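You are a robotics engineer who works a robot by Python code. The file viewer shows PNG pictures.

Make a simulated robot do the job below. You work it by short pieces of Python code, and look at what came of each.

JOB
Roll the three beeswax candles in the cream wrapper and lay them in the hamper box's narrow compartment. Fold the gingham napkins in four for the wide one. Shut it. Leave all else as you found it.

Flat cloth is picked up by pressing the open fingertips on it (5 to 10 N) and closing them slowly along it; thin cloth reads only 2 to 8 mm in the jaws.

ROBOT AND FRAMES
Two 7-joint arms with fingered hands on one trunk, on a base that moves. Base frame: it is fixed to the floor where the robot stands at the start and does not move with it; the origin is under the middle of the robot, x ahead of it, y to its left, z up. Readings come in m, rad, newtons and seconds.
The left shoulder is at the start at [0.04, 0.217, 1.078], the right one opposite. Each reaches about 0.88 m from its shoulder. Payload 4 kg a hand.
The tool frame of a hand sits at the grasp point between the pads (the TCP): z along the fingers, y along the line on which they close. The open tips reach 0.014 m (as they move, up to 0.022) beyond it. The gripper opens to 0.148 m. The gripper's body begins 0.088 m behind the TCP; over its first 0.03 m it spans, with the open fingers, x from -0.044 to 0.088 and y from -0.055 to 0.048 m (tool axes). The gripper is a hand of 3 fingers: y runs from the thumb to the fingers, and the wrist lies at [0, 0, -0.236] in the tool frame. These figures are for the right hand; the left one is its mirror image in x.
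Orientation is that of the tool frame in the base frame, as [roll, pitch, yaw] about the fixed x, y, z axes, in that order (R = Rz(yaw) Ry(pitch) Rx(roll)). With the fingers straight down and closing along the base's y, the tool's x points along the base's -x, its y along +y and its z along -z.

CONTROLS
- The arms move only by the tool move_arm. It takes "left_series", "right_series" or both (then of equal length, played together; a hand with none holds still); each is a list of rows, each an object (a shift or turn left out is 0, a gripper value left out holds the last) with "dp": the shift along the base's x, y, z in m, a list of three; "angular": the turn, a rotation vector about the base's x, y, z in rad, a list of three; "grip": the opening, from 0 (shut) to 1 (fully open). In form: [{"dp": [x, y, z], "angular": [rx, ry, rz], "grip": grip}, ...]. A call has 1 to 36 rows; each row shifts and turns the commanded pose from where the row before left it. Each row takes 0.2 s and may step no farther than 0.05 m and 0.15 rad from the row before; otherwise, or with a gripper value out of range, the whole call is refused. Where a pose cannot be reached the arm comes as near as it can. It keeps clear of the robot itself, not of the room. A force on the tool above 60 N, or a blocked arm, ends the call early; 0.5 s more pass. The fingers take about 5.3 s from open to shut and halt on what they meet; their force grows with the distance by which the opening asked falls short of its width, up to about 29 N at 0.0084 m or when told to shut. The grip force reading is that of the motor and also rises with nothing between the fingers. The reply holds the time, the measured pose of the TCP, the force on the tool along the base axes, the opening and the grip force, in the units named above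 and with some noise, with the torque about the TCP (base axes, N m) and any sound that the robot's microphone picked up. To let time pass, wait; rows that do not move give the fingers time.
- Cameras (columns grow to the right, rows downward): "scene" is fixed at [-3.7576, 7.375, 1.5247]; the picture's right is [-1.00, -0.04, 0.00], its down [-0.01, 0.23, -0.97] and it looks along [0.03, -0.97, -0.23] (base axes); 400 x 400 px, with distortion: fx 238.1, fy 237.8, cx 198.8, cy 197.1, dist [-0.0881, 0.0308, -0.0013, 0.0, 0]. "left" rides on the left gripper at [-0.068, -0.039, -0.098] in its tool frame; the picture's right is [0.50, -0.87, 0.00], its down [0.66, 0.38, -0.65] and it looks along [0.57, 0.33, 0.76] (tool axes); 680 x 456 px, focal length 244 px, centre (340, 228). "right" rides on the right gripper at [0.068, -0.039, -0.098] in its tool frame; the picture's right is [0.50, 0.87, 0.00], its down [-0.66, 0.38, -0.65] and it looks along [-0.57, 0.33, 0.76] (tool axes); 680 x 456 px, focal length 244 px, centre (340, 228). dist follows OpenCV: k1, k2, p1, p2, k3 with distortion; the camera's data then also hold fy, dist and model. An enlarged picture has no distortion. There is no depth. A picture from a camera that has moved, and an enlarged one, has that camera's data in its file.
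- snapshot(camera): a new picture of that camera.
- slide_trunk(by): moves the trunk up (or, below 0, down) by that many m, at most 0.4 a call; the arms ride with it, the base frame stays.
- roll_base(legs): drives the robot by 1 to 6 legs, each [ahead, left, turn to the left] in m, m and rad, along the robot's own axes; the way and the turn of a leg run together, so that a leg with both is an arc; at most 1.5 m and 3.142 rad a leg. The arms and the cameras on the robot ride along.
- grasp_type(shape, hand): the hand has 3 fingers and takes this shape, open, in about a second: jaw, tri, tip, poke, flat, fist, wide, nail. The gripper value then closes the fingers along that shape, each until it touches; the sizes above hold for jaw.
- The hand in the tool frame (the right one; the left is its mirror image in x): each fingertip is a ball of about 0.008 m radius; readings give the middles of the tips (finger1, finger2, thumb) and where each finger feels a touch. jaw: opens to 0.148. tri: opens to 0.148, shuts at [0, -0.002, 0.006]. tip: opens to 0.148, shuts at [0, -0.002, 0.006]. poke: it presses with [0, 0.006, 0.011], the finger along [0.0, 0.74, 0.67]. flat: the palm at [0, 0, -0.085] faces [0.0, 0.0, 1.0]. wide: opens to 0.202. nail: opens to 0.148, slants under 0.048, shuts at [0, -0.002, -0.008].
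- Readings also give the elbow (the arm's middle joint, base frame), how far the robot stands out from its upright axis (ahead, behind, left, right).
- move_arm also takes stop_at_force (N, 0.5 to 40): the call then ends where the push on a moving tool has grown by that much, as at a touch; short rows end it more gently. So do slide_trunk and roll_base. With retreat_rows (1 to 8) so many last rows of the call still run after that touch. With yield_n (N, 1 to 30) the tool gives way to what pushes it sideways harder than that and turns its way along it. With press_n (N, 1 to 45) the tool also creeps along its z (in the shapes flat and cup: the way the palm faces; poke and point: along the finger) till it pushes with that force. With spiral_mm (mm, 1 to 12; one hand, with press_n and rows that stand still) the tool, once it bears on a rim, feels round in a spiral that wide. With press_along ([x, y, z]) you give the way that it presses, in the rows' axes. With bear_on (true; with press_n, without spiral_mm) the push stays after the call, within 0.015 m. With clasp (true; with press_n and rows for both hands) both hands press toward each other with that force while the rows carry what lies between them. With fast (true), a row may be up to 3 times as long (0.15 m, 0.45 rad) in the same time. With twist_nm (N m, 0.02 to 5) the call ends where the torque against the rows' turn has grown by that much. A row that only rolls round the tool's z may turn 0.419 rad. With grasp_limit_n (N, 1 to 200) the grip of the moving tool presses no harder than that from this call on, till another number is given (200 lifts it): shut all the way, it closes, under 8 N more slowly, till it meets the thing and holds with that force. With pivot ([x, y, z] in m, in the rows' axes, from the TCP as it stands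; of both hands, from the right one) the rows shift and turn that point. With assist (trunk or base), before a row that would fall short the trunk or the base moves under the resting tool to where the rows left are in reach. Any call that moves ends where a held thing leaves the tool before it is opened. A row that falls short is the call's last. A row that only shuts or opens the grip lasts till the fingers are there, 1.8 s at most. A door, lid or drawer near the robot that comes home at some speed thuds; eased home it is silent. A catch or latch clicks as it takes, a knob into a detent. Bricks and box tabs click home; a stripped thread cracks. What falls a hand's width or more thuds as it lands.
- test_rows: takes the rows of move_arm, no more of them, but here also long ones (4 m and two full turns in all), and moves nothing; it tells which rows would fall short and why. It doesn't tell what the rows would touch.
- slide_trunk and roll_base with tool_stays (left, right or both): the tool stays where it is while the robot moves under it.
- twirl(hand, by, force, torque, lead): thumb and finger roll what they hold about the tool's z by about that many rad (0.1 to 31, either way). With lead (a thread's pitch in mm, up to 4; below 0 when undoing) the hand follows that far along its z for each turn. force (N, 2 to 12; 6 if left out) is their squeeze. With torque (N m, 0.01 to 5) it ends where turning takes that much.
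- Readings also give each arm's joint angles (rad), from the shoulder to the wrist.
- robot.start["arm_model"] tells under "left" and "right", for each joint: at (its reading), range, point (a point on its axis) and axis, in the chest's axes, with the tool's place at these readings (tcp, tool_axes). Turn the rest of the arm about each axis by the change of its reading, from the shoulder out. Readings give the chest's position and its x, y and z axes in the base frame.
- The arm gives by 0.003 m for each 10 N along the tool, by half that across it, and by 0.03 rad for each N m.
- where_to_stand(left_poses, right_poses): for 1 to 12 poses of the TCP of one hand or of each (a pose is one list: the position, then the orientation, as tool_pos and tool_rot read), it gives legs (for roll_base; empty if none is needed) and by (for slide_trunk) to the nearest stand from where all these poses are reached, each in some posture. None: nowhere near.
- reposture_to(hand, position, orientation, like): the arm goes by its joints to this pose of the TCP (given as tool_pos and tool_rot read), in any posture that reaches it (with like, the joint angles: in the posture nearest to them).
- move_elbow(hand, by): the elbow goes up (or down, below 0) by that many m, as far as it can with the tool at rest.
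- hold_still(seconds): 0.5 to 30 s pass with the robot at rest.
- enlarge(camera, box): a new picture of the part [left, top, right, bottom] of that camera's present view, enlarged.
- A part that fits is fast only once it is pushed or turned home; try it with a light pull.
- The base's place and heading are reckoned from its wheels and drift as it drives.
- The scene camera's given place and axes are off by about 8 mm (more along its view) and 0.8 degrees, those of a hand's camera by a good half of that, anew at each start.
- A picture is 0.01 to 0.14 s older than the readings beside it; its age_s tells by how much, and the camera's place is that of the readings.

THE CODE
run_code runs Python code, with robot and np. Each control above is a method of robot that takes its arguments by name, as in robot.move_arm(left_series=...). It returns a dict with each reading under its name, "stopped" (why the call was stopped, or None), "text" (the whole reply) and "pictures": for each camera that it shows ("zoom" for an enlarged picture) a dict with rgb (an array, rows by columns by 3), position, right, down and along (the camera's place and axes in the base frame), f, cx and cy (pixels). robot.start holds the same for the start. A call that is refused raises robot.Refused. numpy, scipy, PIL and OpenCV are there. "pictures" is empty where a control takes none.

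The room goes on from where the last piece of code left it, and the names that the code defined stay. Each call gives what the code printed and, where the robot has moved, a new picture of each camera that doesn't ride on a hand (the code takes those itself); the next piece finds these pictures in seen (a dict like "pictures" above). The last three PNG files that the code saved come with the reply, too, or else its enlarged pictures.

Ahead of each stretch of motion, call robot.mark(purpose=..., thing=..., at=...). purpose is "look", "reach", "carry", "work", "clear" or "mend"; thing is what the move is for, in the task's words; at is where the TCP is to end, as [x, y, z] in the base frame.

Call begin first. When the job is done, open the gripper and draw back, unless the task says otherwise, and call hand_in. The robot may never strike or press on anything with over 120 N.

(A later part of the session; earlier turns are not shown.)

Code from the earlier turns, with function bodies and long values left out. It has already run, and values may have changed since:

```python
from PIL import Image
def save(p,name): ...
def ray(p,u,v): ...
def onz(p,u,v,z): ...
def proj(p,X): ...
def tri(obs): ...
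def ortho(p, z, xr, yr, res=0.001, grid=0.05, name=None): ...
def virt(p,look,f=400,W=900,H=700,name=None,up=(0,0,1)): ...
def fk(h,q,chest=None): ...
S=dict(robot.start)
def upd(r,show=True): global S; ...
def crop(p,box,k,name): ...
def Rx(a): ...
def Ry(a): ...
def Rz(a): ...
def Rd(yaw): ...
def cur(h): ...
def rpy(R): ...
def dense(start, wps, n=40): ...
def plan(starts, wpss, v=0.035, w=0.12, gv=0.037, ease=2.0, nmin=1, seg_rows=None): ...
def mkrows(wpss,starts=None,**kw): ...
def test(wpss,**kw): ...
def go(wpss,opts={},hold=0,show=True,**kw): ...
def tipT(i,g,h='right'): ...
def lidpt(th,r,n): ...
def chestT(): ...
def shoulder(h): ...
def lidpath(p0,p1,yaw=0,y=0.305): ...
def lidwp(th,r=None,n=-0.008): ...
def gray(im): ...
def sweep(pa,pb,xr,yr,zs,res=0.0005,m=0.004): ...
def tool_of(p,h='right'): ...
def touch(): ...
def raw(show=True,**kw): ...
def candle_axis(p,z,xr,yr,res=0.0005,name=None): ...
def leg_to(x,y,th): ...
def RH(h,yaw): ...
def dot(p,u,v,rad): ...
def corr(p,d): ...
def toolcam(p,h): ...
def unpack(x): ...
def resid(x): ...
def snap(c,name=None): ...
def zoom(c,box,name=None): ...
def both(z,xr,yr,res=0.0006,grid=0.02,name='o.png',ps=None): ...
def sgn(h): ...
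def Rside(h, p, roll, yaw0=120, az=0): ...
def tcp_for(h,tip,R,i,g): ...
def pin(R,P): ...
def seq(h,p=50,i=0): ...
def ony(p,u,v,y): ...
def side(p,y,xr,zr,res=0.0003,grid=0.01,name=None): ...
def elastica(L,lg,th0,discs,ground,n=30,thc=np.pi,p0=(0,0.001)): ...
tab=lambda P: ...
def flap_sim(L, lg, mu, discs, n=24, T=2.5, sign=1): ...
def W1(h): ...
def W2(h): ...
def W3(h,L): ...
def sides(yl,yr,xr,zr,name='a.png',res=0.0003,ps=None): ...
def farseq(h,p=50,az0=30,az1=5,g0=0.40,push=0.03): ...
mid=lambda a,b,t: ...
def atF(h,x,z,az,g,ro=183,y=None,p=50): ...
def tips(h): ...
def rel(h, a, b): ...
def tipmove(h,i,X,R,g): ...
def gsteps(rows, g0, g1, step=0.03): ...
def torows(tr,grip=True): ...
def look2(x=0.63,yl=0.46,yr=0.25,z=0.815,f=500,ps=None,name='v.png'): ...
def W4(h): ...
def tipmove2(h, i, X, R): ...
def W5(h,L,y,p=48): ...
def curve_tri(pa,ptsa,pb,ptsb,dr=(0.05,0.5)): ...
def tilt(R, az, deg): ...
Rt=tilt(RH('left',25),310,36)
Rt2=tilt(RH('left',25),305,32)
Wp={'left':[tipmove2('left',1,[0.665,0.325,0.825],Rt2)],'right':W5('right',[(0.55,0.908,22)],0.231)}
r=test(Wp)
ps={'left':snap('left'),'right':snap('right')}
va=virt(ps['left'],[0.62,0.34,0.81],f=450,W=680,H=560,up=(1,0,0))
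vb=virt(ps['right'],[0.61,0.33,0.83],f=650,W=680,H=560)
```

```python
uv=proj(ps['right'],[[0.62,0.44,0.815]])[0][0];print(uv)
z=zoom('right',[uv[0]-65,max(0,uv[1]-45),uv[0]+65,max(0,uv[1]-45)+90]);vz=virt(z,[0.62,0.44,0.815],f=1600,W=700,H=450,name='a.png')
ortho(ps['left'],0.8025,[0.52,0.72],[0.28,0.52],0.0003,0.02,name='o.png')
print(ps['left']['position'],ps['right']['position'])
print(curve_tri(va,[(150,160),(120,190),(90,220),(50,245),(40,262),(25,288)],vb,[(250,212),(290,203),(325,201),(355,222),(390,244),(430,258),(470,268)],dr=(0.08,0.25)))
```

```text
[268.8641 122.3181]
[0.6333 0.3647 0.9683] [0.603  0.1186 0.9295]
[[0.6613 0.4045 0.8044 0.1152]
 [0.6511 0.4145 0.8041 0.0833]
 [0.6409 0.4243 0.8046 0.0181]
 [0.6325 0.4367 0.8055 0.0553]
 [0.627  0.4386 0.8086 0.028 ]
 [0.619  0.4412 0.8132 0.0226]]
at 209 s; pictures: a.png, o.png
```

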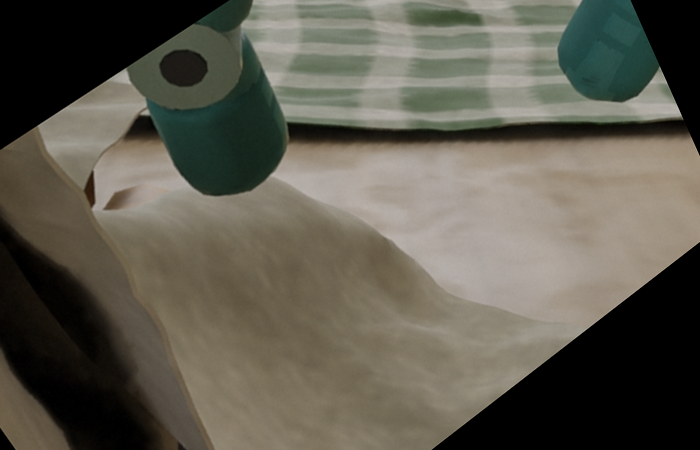

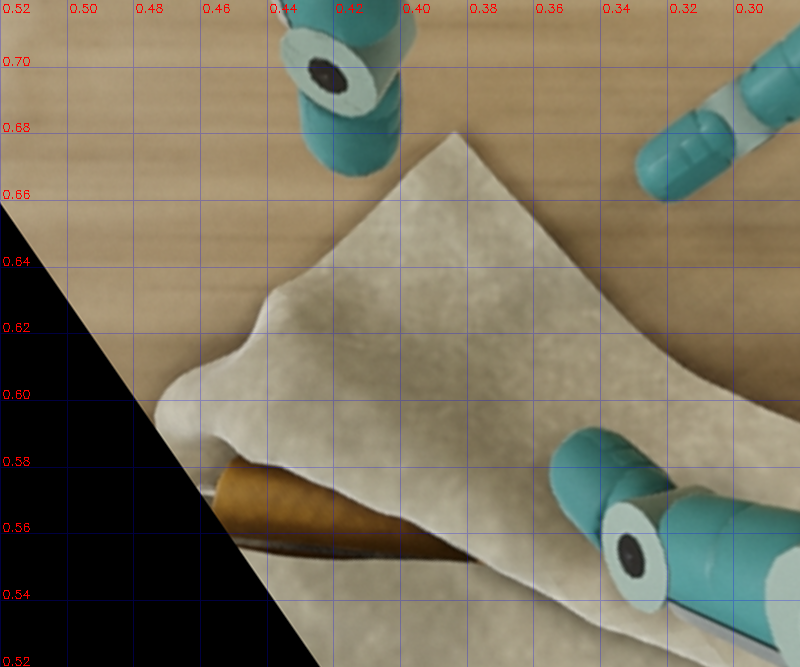

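```python
Rv=RH('left',90);g=0.43
print([Rv@tipT(i,g,'left') for i in range(3)])
robot.mark(purpose='reach',thing='cream wrapper',at=[0.626,0.385,0.816])
Wp={'left':[([0.64,0.375,0.865],tilt(RH('left',55),305,14),0.46),([0.631,0.385,0.845],Rv,g),([0.627,0.385,0.822],Rv,g)]}
r=test(Wp)
if 'every row is in reach' in r['text']:
    go(Wp,v=0.012,w=0.13)
    raw(left_series=[{}]*5,press_n=7);touch()
    print(tips('left'))
    ps={'left':snap('left'),'right':snap('right')}
    va=virt(ps['left'],[0.62,0.385,0.81],f=450,W=680,H=560);vb=virt(ps['right'],[0.62,0.36,0.83],f=650,W=680,H=560)
    Image.fromarray(np.hstack([va['rgb'],vb['rgb']])).save('v.png')
```

```text
[array([-0.0199,  0.0345, -0.006 ]), array([-0.0199, -0.0345, -0.006 ]), array([ 0.0398, -0.    , -0.006 ])]
rows 14 every row is in reach
left fingertips at the last pose, as now bent (base frame): [[0.604, 0.425, 0.816], [0.604, 0.345, 0.816], [0.673, 0.385, 0.816]]
rows 14
t=212.6 stopped: None
  left [0.6266 0.3854 0.8226] [ 3.138  0.002 -1.578] F [-0.1  0.8  0.1] w 0.0625 g 0.0
  right [0.5563 0.2357 0.9071] [-3.032  0.829 -1.422] F [-0.7 -0.8 -0.7] w 0.0 g 15.2
   err left [-0.0004  0.0004  0.0006] 0.48 q [ 1.66  0.25 -1.76  1.57 -2.    1.69  0.78]
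    ["left joints allow a turn about the tool's z of: [3.84, -2.618]"]
t=214.0 stopped: None
  left [0.6271 0.3852 0.8155] [ 3.14   0.    -1.578] F [-1.   1.4  8.6] w 0.0638 g 0.0
  right [0.556  0.2358 0.9072] [-3.032  0.829 -1.422] F [-0.5 -0.4 -0.9] w 0.0 g 15.2
[]
[[0.6086 0.4197 0.8093]
 [0.6069 0.3516 0.8095]
 [0.6663 0.3844 0.8094]]
at 214 s; pictures: scene, v.png
```

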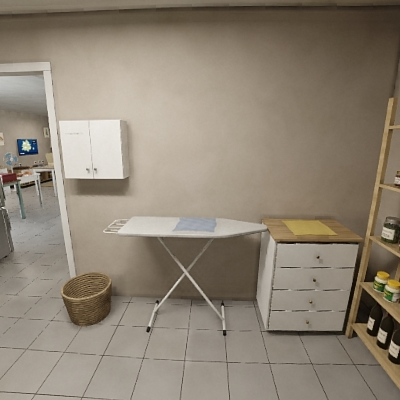

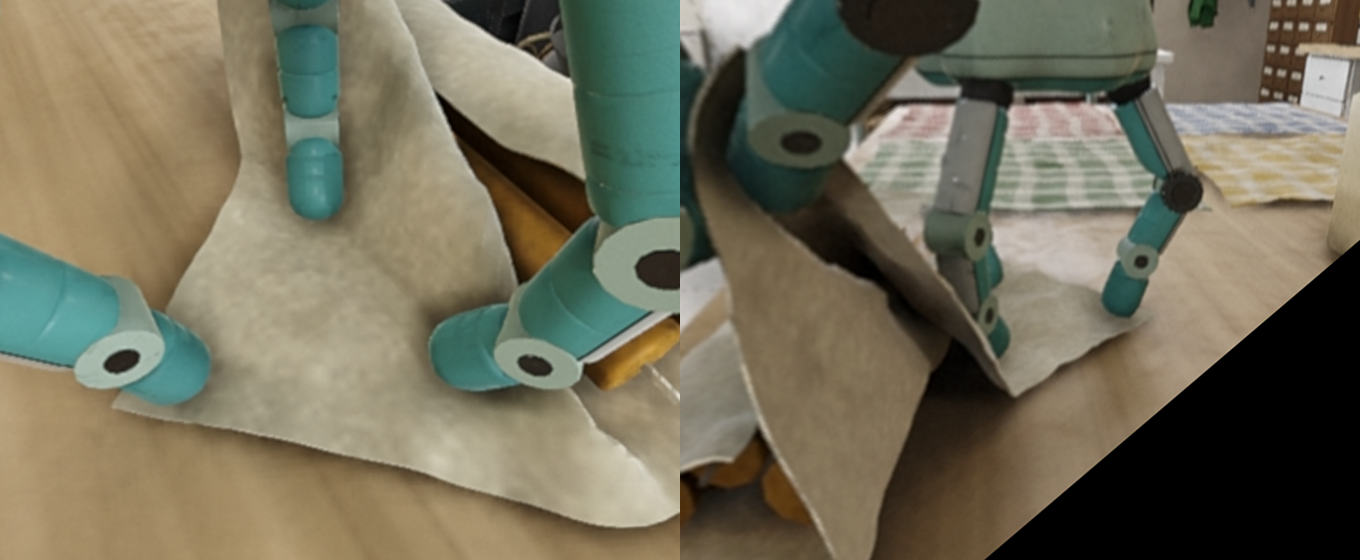

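```python
robot.mark(purpose='work',thing='cream wrapper',at=[0.617,0.385,0.814])
n=12
gs=np.linspace(0.43,0,n+1)[1:]
raw(left_series=[{'dp':[-0.010/n,0,0],'grip':float(g)} for g in gs]+[{}]*2,press_n=7,grasp_limit_n=20);touch()
print(S['left_fingertips'])
ps={'left':snap('left'),'right':snap('right')}
va=virt(ps['left'],[0.617,0.385,0.82],f=550,W=680,H=560);vb=virt(ps['right'],[0.62,0.36,0.83],f=750,W=680,H=560)
Image.fromarray(np.hstack([va['rgb'],vb['rgb']])).save('v.png')
```

```text
t=220.6 stopped: None
  left [0.6184 0.3848 0.8114] [-3.138  0.    -1.576] F [1.6 0.3 7. ] w 0.0161 g 19.6
  right [0.5559 0.2356 0.9072] [-3.032  0.829 -1.422] F [ 0.3 -0.6 -1.2] w 0.0 g 15.1
[]
[[-0.0056, 0.0047, 0.0014], [0.0051, 0.0041, 0.0017], [0.0, -0.0099, 0.0026]]
at 221 s; pictures: scene, v.png
```

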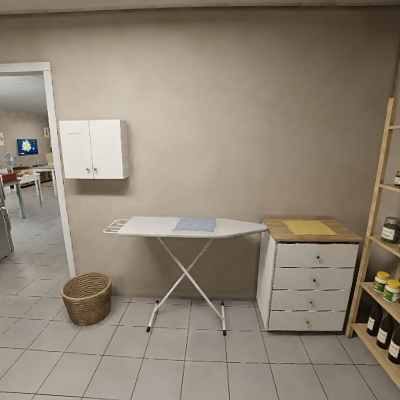

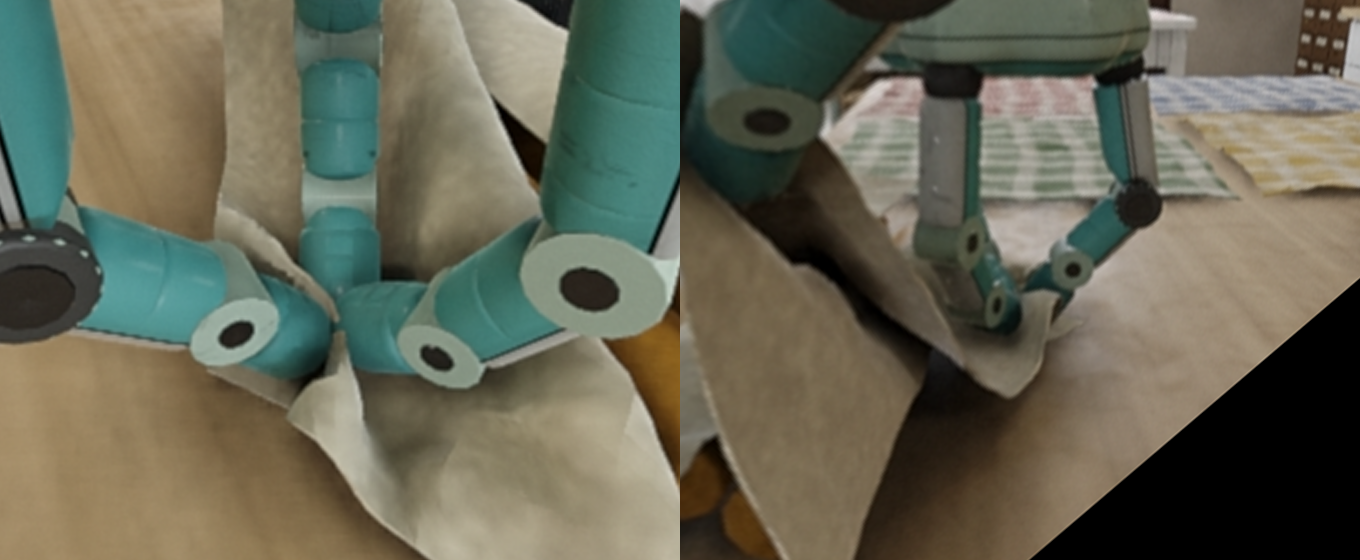

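```python
robot.mark(purpose='work',thing='cream wrapper',at=[0.512,0.44,0.86])
Wp={'left':[([0.617,0.388,0.83],Rv),([0.607,0.415,0.865],RH('left',70)),([0.585,0.435,0.885],RH('left',50))],'right':W5('right',[(0.556,0.903,24),(0.557,0.904,24),(0.557,0.904,22)],0.246)}
go(Wp,v=0.012,w=0.12)
ps={'left':snap('left'),'right':snap('right')}
va=virt(ps['left'],[0.57,0.40,0.84],f=450,W=680,H=560);vb=virt(ps['right'],[0.58,0.36,0.85],f=600,W=680,H=560)
Image.fromarray(np.hstack([va['rgb'],vb['rgb']])).save('v.png')
```

```text
rows 11
t=223.1 stopped: None
  left [0.584  0.4351 0.881 ] [ 3.138  0.005 -0.873] F [ 0.5  0.3 -0.3] w 0.0141 g 19.7
  right [0.5573 0.2415 0.9078] [-2.981  0.827 -1.365] F [ 0.2 -0.8 -0.8] w 0.0 g 15.1
   err left [-0.001   0.0001 -0.004 ] 0.35 q [ 1.72  0.43 -1.65  1.83 -2.02  1.85  1.51]
   err right [ 0.0003 -0.     -0.0002] 0.47 q [ 1.38  1.02 -1.35  2.02 -1.44  1.14  0.41]
    ["left joints allow a turn about the tool's z of: [4.538, -1.92]", "right joints allow a turn about the tool's z of: [2.618, -3.316]"]
at 223 s; pictures: scene, v.png
```

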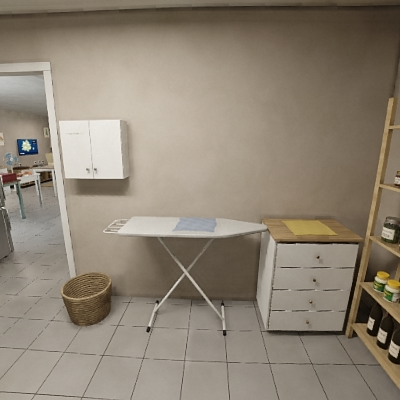

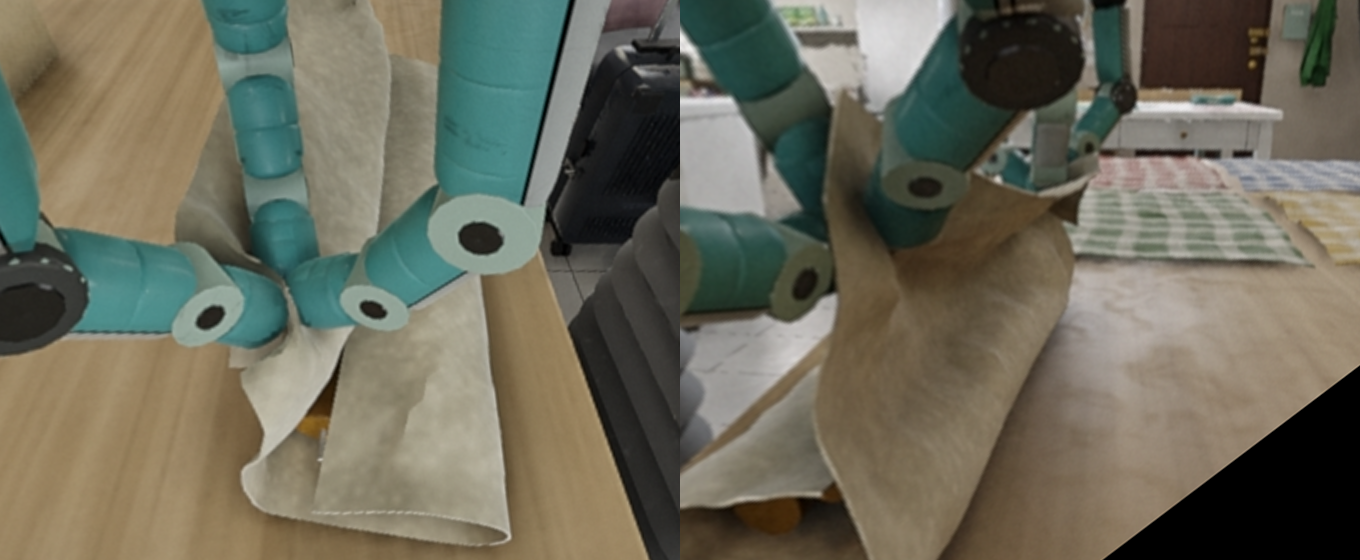

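```python
Wp={'left':[([0.558,0.443,0.881],tilt(RH('left',40),140,8)),([0.535,0.448,0.868],tilt(RH('left',32),140,18)),([0.520,0.450,0.852],tilt(RH('left',28),140,26))],'right':W5('right',[(0.528,0.896,-5),(0.508,0.872,-30),(0.501,0.846,-55)],0.247)}
r=test(Wp)
if 'every row is in reach' in r['text']:
    go(Wp,v=0.011,w=0.12)
    ps={'left':snap('left'),'right':snap('right')}
    va=virt(ps['left'],[0.53,0.40,0.83],f=450,W=680,H=560);vb=virt(ps['right'],[0.52,0.33,0.83],f=450,W=680,H=560)
    Image.fromarray(np.hstack([va['rgb'],vb['rgb']])).save('v.png')
    both(0.825,[0.44,0.66],[0.18,0.54],res=0.00055,ps=ps)
```

```text
rows 14 every row is in reach
left fingertips at the last pose, as now bent (base frame): [[0.514, 0.447, 0.849], [0.522, 0.443, 0.853], [0.525, 0.457, 0.849]]
right fingertips at the last pose, as now bent (base frame): [[0.507, 0.246, 0.842], [0.497, 0.245, 0.842], [0.502, 0.254, 0.85]]
rows 14
t=226.4 stopped: None
  left [0.5193 0.4496 0.8524] [ 3.039 -0.445 -0.47 ] F [-2.1 -4.8 -0.2] w 0.0141 g 20.1
  right [0.5007 0.2439 0.8503] [-2.309  0.063 -0.052] F [ 0.8  3.1 -0.6] w 0.0 g 15.1
   err left [-0.0007 -0.0004  0.0004] 0.3 q [ 1.47  0.71 -1.5   2.46 -2.53  1.68  2.34]
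   err right [-0.0003  0.0014  0.0003] 0.44 q [ 1.22  1.09 -1.38  2.2  -1.56  0.99 -0.84]
    ["left joints allow a turn about the tool's z of: [6.283, -1.047]", "right joints allow a turn about the tool's z of: [3.84, -2.094]"]
at 226 s; pictures: scene, v.png, o.png
```

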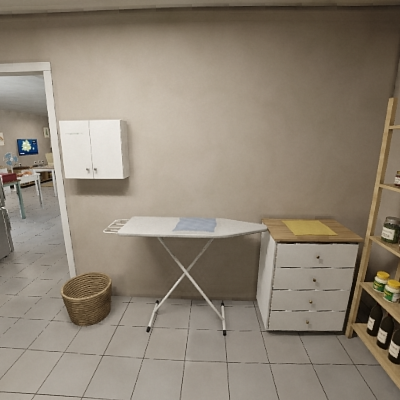

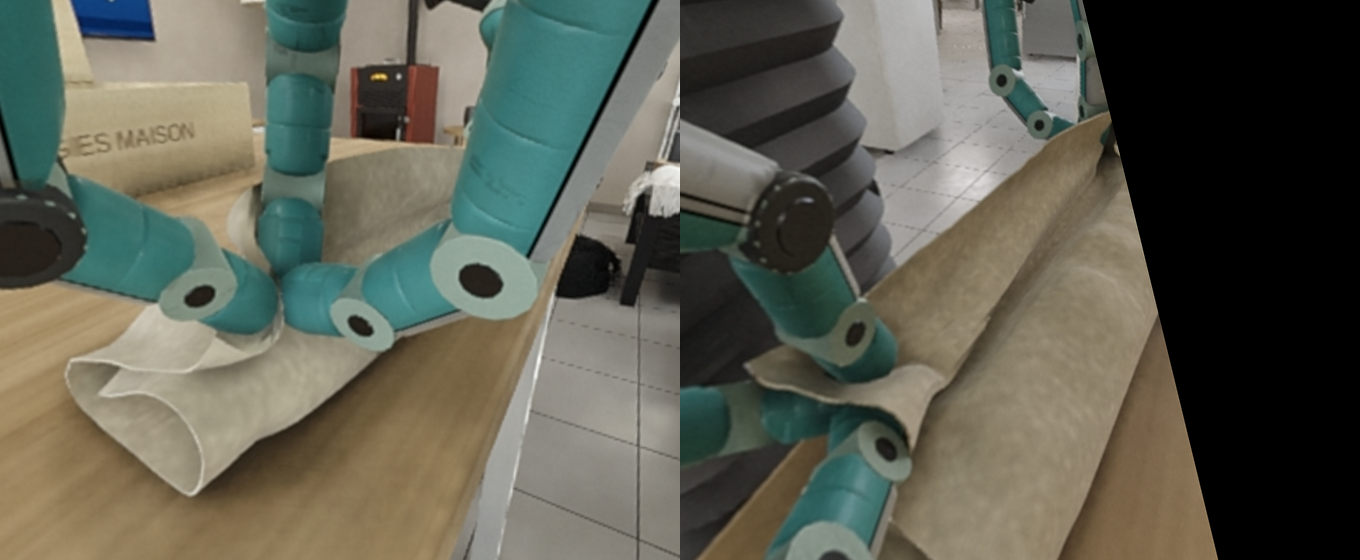

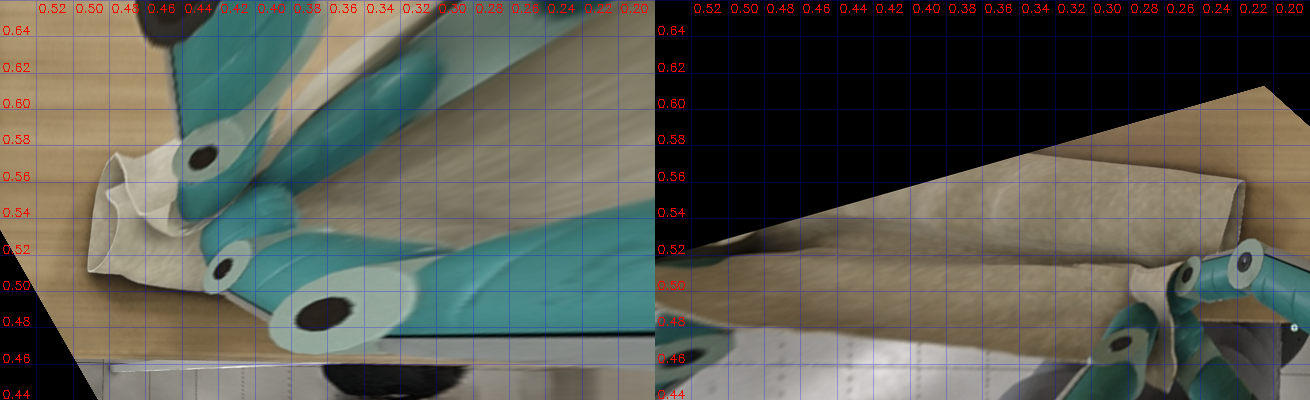

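```python
Wp={'left':[([0.514,0.441,0.849],tilt(RH('left',28),140,26)),([0.504,0.438,0.843],tilt(RH('left',28),135,28))],'right':W5('right',[(0.498,0.842,-68),(0.495,0.836,-80)],0.249)}
r=test(Wp)
if 'every row is in reach' in r['text']:
    go(Wp,v=0.005,w=0.1)
    ps={'left':snap('left'),'right':snap('right')}
    va=virt(ps['left'],[0.52,0.41,0.83],f=500,W=680,H=560);vb=virt(ps['right'],[0.51,0.32,0.83],f=450,W=680,H=560)
    Image.fromarray(np.hstack([va['rgb'],vb['rgb']])).save('v.png')
```

```text
rows 6 every row is in reach
left fingertips at the last pose, as now bent (base frame): [[0.498, 0.435, 0.839], [0.507, 0.432, 0.844], [0.51, 0.446, 0.84]]
right fingertips at the last pose, as now bent (base frame): [[0.502, 0.249, 0.833], [0.493, 0.244, 0.83], [0.492, 0.255, 0.84]]
rows 7
t=228.2 stopped: None
  left [0.5045 0.4388 0.8431] [ 2.988 -0.466 -0.447] F [-2.7 -2.2  0.2] w 0.0141 g 19.6
  right [0.4954 0.2434 0.8398] [-2.333 -0.253  0.234] F [-0.2 -0.4 -0.5] w 0.0 g 14.9
   err left [0.0005 0.0008 0.0001] 0.31 q [ 1.41  0.7  -1.5   2.51 -2.59  1.67  2.4 ]
   err right [ 0.0004 -0.0011 -0.0002] 0.36 q [ 1.21  1.1  -1.41  2.22 -1.57  0.95 -1.26]
    ["left joints allow a turn about the tool's z of: [6.283, -1.047]", "right joints allow a turn about the tool's z of: [4.189, -1.745]"]
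at 228 s; pictures: scene, v.png
```

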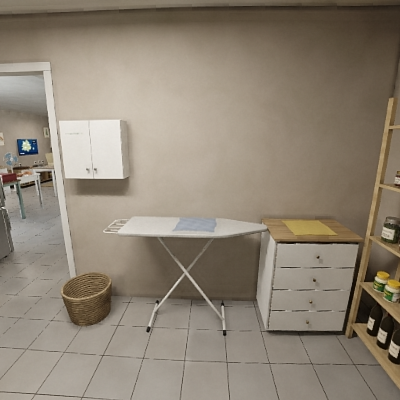

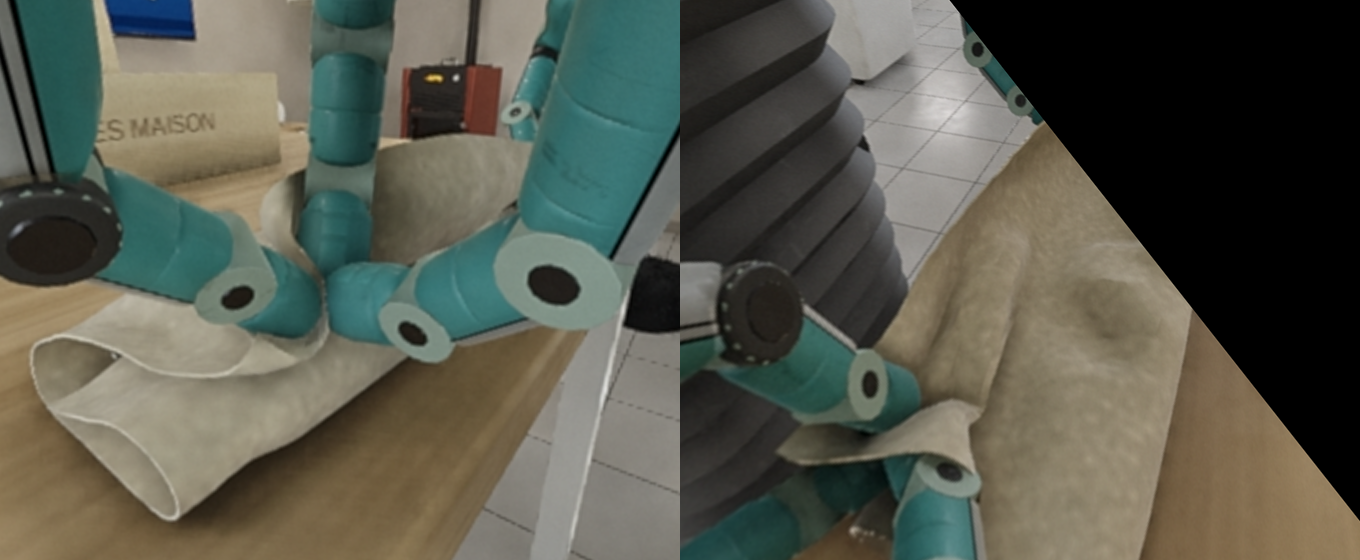

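```python
robot.mark(purpose='clear',thing='cream wrapper',at=[0.52,0.46,0.92])
c=cur('left');c=(c[0],c[1],0.0)
go({'left':[(c[0]+[-0.004,0.002,0.003],c[1],0.18),(c[0]+[-0.004,0.012,0.035],tilt(RH('left',28),135,20),0.3),([0.525,0.45,0.925],tilt(RH('left',28),135,5),0.4)]},starts={'left':c},v=0.015,w=0.1,ease=1)
ps={'left':snap('left'),'right':snap('right')}
va=virt(ps['left'],[0.53,0.38,0.82],f=550,W=680,H=560);vb=virt(ps['right'],[0.51,0.32,0.83],f=450,W=680,H=560)
Image.fromarray(np.hstack([va['rgb'],vb['rgb']])).save('v.png')
```

```text
rows 13
t=231.4 stopped: None
  left [0.525  0.45   0.9255] [ 3.115 -0.085 -0.489] F [-0.4 -0.4 -0.1] w 0.0576 g 0.0
  right [0.4952 0.2437 0.84  ] [-2.332 -0.253  0.232] F [ 0.2 -0.6 -0.7] w 0.0 g 15.1
   err left [0.     0.     0.0005] 0.14 q [ 1.74  0.54 -1.48  2.13 -2.05  1.92  2.05]
    ["left joints allow a turn about the tool's z of: [5.061, -1.571]"]
at 231 s; pictures: scene, v.png
```

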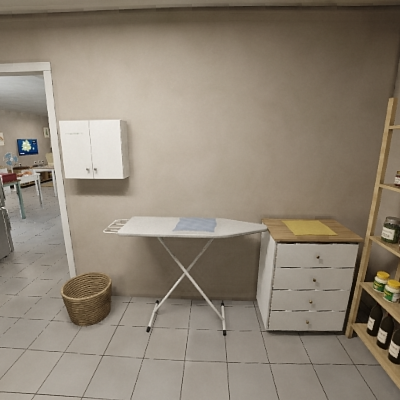

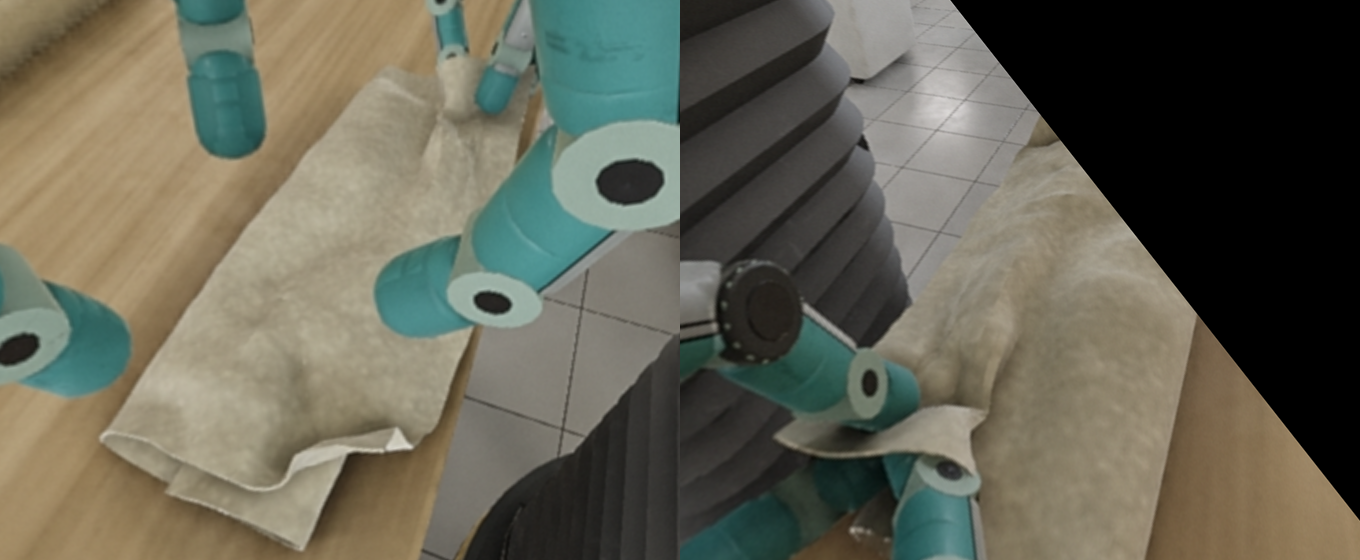

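```python
robot.mark(purpose='clear',thing='cream wrapper',at=[0.52,0.18,0.87])
c=cur('right');c=(c[0],c[1],0.0)
go({'right':[(c[0]+[-0.002,-0.004,-0.003],c[1],0.12),(c[0]+[-0.002,-0.03,0.0],c[1],0.22),([0.515,0.185,0.86],Rside('right',50,-30),0.33),([0.535,0.18,0.865],Rside('right',50,15),0.45)]},starts={'right':c},v=0.014,w=0.13,ease=1)
ps={'left':snap('left'),'right':snap('right')}
va=virt(ps['left'],[0.53,0.36,0.82],f=550,W=680,H=560);vb=virt(ps['right'],[0.54,0.28,0.82],f=800,W=680,H=560)
Image.fromarray(np.hstack([va['rgb'],vb['rgb']])).save('v.png')
both(0.82,[0.44,0.66],[0.18,0.54],res=0.00055,ps=ps);
```

```text
rows 20
t=235.9 stopped: None
  left [0.5251 0.4496 0.9252] [ 3.115 -0.084 -0.489] F [-0.4 -0.1  0. ] w 0.0576 g 0.0
  right [0.5345 0.1795 0.8647] [-2.841  0.833 -1.173] F [-0.4 -1.2 -1.3] w 0.0654 g 0.0
   err right [-0.0005 -0.0005 -0.0003] 0.12 q [ 1.3   1.19 -1.42  2.01 -1.3   1.1  -0.01]
    ["right joints allow a turn about the tool's z of: [3.142, -2.967]"]
at 236 s; pictures: scene, v.png, o.png
```

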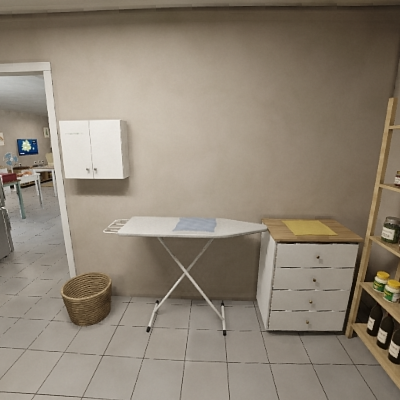

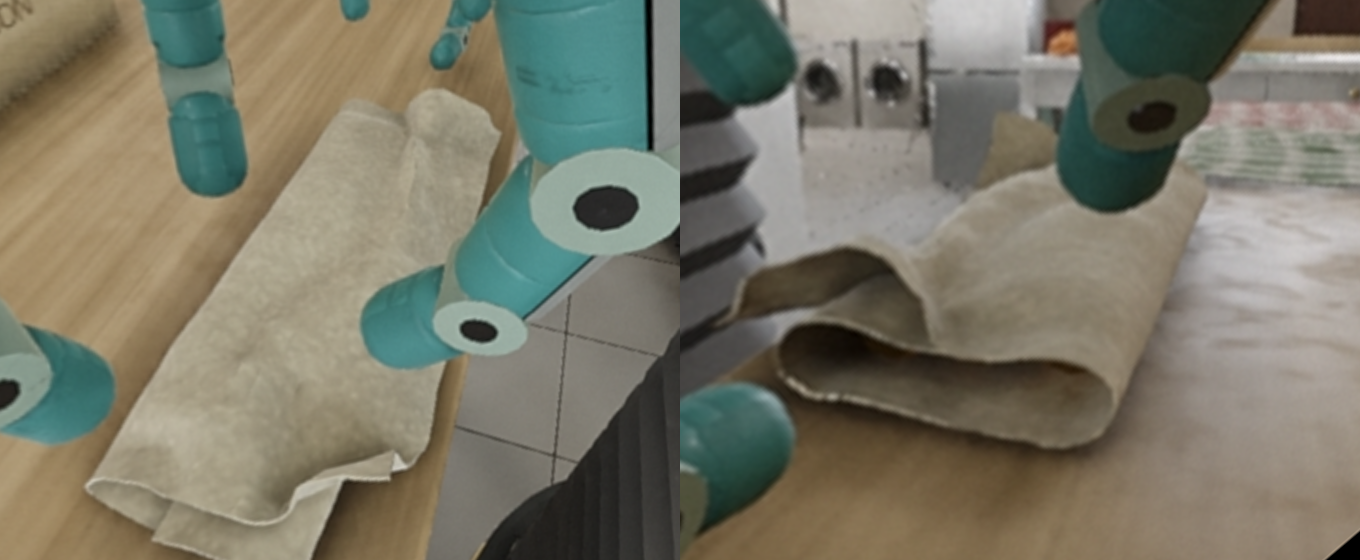

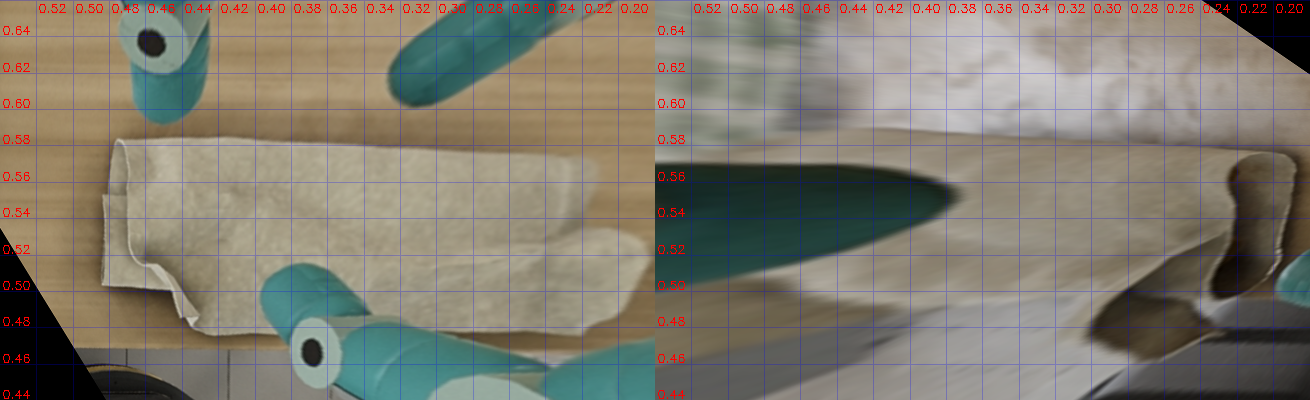

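```python
robot.mark(purpose='reach',thing='candle roll',at=[0.524,0.355,0.817])
Rg=Rd(88.5)
Wp={'right':[([0.533,0.22,0.895],Rside('right',36,20),0.62),([0.527,0.31,0.905],Rside('right',12,28),0.78),([0.5235,0.355,0.865],Rg,0.87)],
    'left':[([0.52,0.51,0.95],tilt(RH('left',28),110,8)),([0.52,0.58,0.96],tilt(RH('left',28),100,12)),([0.52,0.60,0.95],tilt(RH('left',28),100,15))]}
r=test({'right':Wp['right']+[([0.5235,0.355,0.817],Rg)],'left':Wp['left']+[Wp['left'][-1]]})
if 'every row is in reach' in r['text']:
    go(Wp,v=0.03,w=0.13)
    print(tips('right'))
    ps=both(0.815,[0.44,0.66],[0.18,0.54],res=0.00055)
```

```text
rows 15 every row is in reach
left fingertips at the last pose, as now bent (base frame): [[0.483, 0.597, 0.942], [0.539, 0.568, 0.952], [0.538, 0.63, 0.936]]
right fingertips at the last pose, as now bent (base frame): [[0.503, 0.32, 0.811], [0.505, 0.392, 0.811], [0.565, 0.355, 0.811]]
rows 14
t=239.9 stopped: None
  left [0.52   0.6011 0.9495] [ 2.934 -0.159 -0.468] F [-0.9 -0.8 -0.1] w 0.0576 g 0.0
  right [0.5242 0.3561 0.8648] [ 3.14  -0.002 -1.594] F [0.4 1.1 0.4] w 0.1267 g 0.1
   err right [ 0.0007  0.0011 -0.0002] 0.22 q [ 1.78  0.27 -1.74  1.95 -1.93  1.67  1.18]
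   err left [ 0.      0.0011 -0.0005] 0.24 q [ 1.72  1.08 -1.4   2.15 -1.86  1.86  1.61]
    ["left joints allow a turn about the tool's z of: [4.538, -1.396]", "right joints allow a turn about the tool's z of: [2.443, -4.189]"]
[[0.4868 0.2947 0.8584]
 [0.4899 0.4191 0.8592]
 [0.5957 0.3539 0.8594]]
at 240 s; pictures: scene, o.png
```

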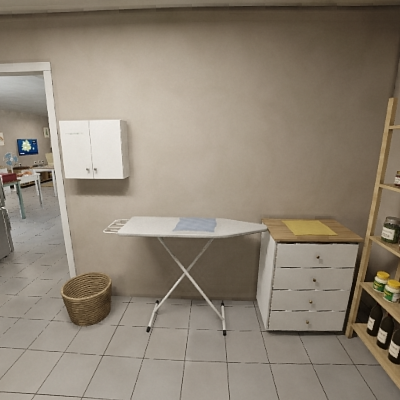

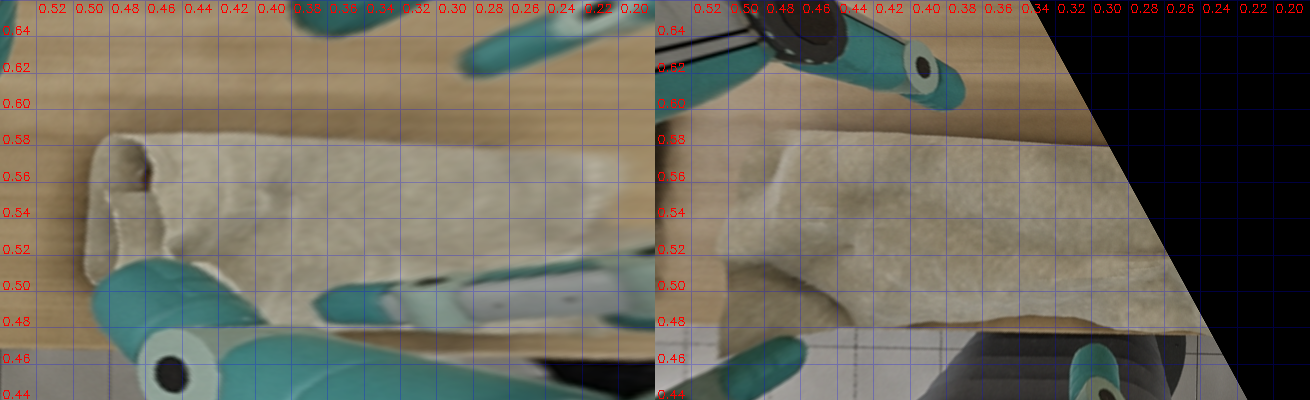

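```python
go({'right':[([0.5245,0.358,0.8175],Rd(88))]},v=0.008,ease=1,opts=dict(stop_at_force=4),show=False);touch()
print(S['right_tool_pos'],S['right_contact_force'])
ps={'left':snap('left'),'right':snap('right')}
va=virt(ps['left'],[0.53,0.40,0.82],f=800,W=680,H=500);vb=virt(ps['right'],[0.54,0.37,0.82],f=350,W=680,H=500)
im0=np.hstack([va['rgb'],vb['rgb']])
n=7;gs=np.linspace(0.86,0.64,n+1)[1:]
raw(right_series=[{'dp':[0.005/n,0,0],'grip':float(g)} for g in gs]+[{}]*2,grasp_limit_n=14);touch()
print(tips('right'))
ps={'left':snap('left'),'right':snap('right')}
va=virt(ps['left'],[0.53,0.40,0.82],f=800,W=680,H=500);vb=virt(ps['right'],[0.54,0.37,0.82],f=350,W=680,H=500)
Image.fromarray(np.vstack([im0,np.hstack([va['rgb'],vb['rgb']])])).save('v.png')
```

```text
[]
[0.5248, 0.358, 0.8179] [0.6, 0.8, 0.6]
t=246.0 stopped: None
  left [0.52   0.601  0.9494] [ 2.934 -0.159 -0.468] F [-0.9 -0.9  0. ] w 0.0576 g 0.1
  right [0.5291 0.3575 0.8182] [ 3.14  -0.002 -1.604] F [0.5 0.9 0.4] w 0.0882 g 1.1
['right_touch: [-, -, [0.0, -0.0484, 0.0062]]']
[[0.4988 0.3171 0.8132]
 [0.5033 0.3997 0.8125]
 [0.584  0.356  0.8115]]
at 246 s; pictures: scene, v.png
```

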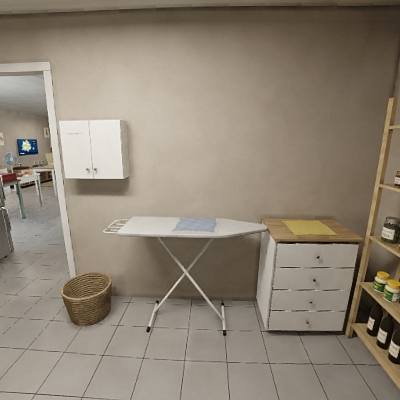

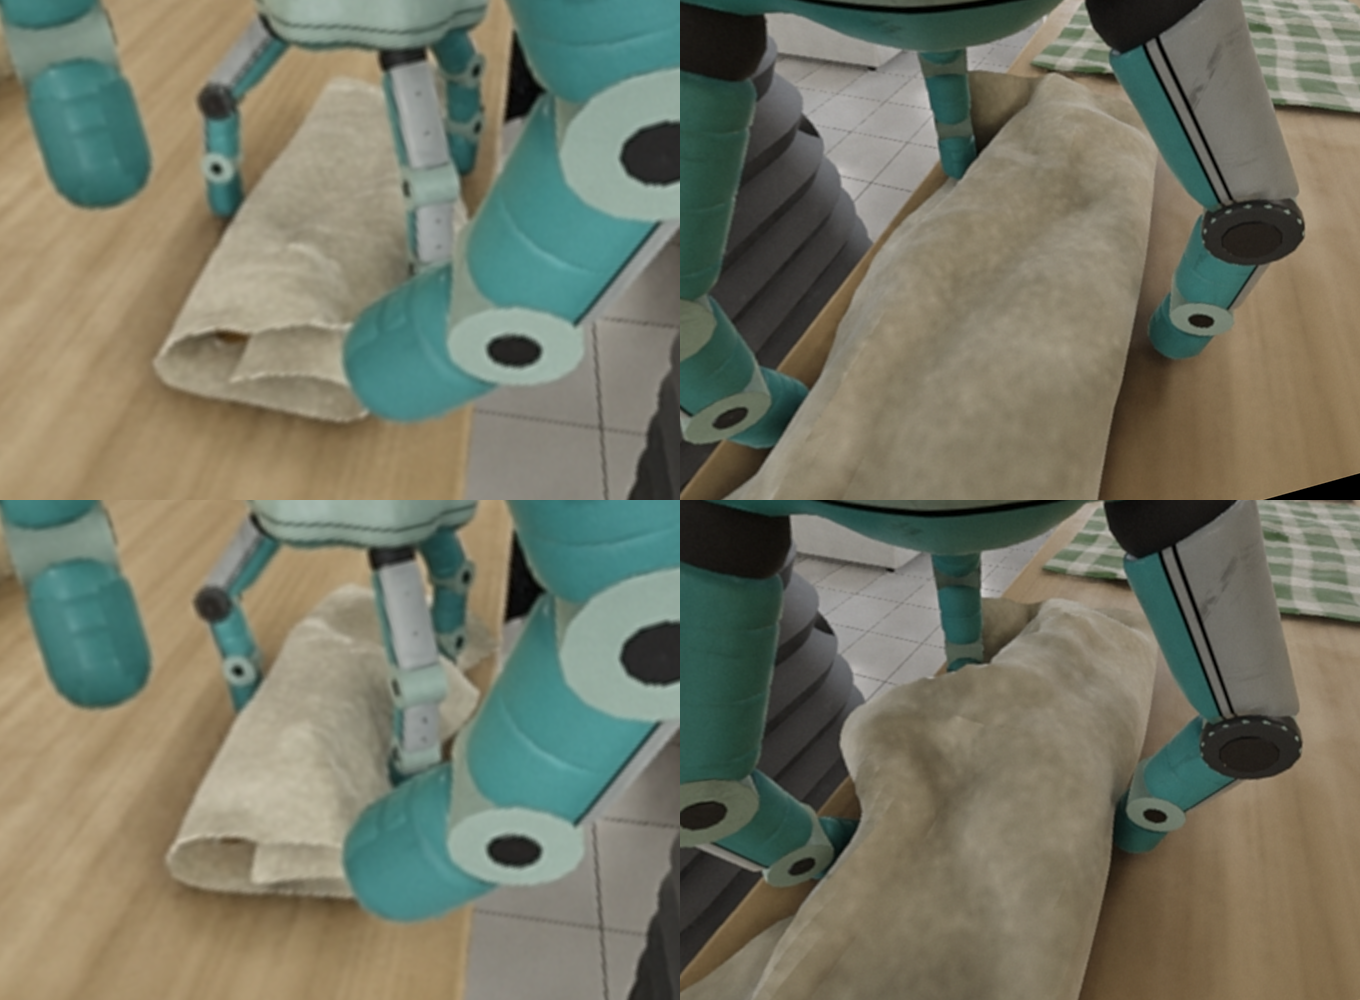

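```python
n=5;gs=np.linspace(0.60,0.44,n+1)[1:]
raw(right_series=[{'dp':[0.003/n,0,-0.0002],'grip':float(g)} for g in gs]+[{}]*2,grasp_limit_n=14);touch()
print(tips('right'),S['right_fingertips'])
ps={'left':snap('left'),'right':snap('right')}
uv=proj(ps['left'],[[0.54,0.42,0.82]])[0][0];z=zoom('left',[uv[0]-75,uv[1]-55,uv[0]+75,uv[1]+55])
va=virt(z,[0.54,0.42,0.82],f=1100,W=680,H=500);vb=virt(ps['right'],[0.54,0.37,0.82],f=350,W=680,H=500)
Image.fromarray(np.hstack([va['rgb'],vb['rgb']])).save('v.png')
```

```text
t=248.1 stopped: None
  left [0.5199 0.601  0.9494] [ 2.934 -0.159 -0.468] F [-1.1 -0.8  0. ] w 0.0576 g 0.0
  right [0.5319 0.3579 0.8174] [ 3.14  -0.002 -1.604] F [-0.4  0.6  2.8] w 0.0788 g 14.2
['right_touch: [[0.0295, 0.0202, 0.004], -, [0.0003, -0.0476, 0.0061]]']
[[0.5027 0.3285 0.8129]
 [0.505  0.388  0.8132]
 [0.5868 0.3564 0.8107]] [[0.0303, 0.0282, 0.0046], [-0.0292, 0.0279, 0.0042], [-0.0003, -0.0549, 0.0066]]
at 248 s; pictures: scene, v.png
```

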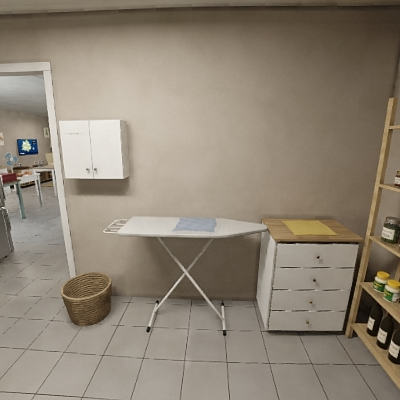

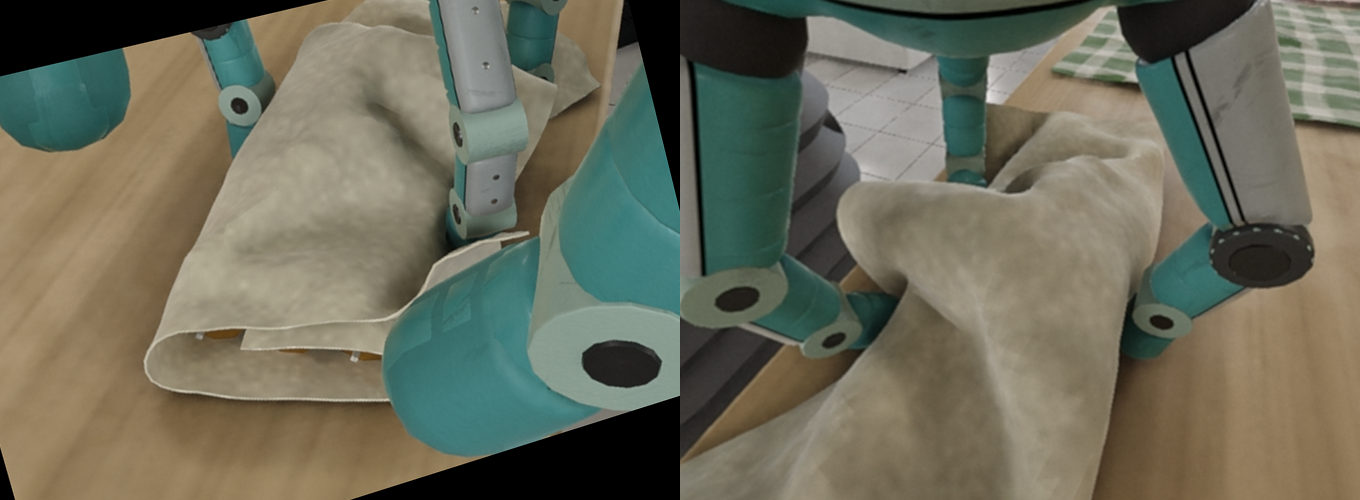

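```python
import inspect
print(cur('right'), cur('left'))
pr=snap('right','r.png'); pl=snap('left','l.png')
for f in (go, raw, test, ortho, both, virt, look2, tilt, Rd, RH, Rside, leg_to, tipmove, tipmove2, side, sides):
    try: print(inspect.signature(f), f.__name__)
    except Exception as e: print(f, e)
print(S.keys())
```

```text
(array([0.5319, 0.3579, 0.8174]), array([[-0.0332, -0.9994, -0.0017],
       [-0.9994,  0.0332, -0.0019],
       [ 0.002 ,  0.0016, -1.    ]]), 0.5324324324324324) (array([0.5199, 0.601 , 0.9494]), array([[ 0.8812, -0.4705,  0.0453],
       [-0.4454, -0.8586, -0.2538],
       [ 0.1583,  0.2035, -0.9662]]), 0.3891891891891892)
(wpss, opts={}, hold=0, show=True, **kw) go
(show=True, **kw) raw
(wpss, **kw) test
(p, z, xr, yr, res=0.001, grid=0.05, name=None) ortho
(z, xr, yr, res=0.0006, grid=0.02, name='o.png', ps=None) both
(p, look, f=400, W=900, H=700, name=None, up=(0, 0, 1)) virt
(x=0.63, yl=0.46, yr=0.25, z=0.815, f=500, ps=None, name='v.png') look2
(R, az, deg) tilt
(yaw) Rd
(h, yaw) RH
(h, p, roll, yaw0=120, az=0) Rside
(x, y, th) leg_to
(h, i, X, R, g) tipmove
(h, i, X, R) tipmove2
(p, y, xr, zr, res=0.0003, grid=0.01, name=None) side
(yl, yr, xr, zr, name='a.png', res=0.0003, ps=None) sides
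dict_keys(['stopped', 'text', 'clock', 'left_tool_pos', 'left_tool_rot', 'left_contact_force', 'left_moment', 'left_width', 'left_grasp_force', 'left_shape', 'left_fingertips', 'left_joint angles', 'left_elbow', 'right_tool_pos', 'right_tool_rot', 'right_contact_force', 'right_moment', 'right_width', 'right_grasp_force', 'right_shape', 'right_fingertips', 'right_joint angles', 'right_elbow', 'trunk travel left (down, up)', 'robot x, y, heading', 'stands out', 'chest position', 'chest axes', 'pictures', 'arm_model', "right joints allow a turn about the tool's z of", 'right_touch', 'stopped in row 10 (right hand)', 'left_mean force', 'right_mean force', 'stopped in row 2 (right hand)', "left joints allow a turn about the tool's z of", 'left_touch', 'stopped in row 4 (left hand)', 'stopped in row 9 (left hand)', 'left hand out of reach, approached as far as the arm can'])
at 248 s; pictures: r.png, l.png
```

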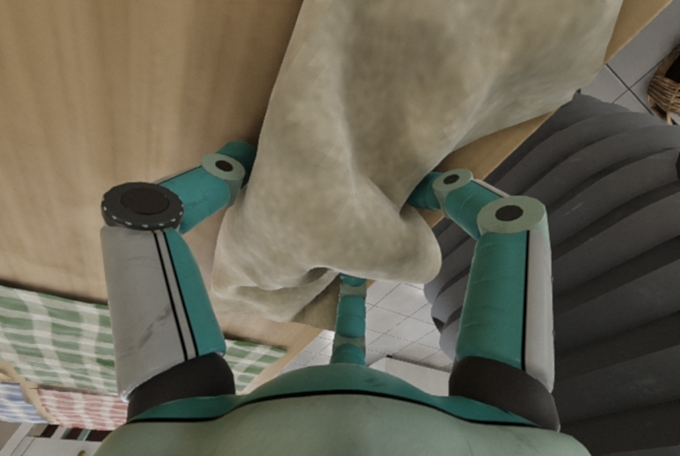

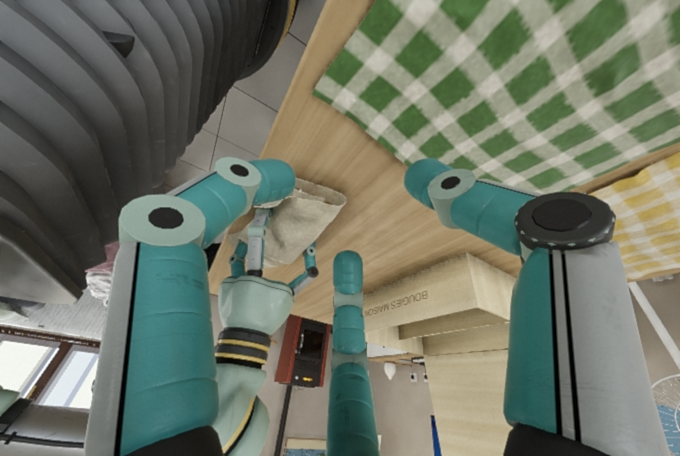

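```python
v=virt(pl,(0.54,0.36,0.82),f=900,W=900,H=700,name='v.png')
v=virt(pr,(0.54,0.36,0.81),f=350,W=900,H=700,name='v2.png',up=(1,0,0))
print(S['right_touch'], S['right_contact_force'], S['right_grasp_force'], S['right_width'])
print(tips('right'))
```

```text
[[0.0295, 0.0202, 0.004], None, [0.0003, -0.0476, 0.0061]] [-0.4, 0.6, 2.8] 14.2 0.0788
[[0.5027 0.3285 0.8129]
 [0.505  0.388  0.8132]
 [0.5868 0.3564 0.8107]]
at 248 s; pictures: v.png, v2.png
```

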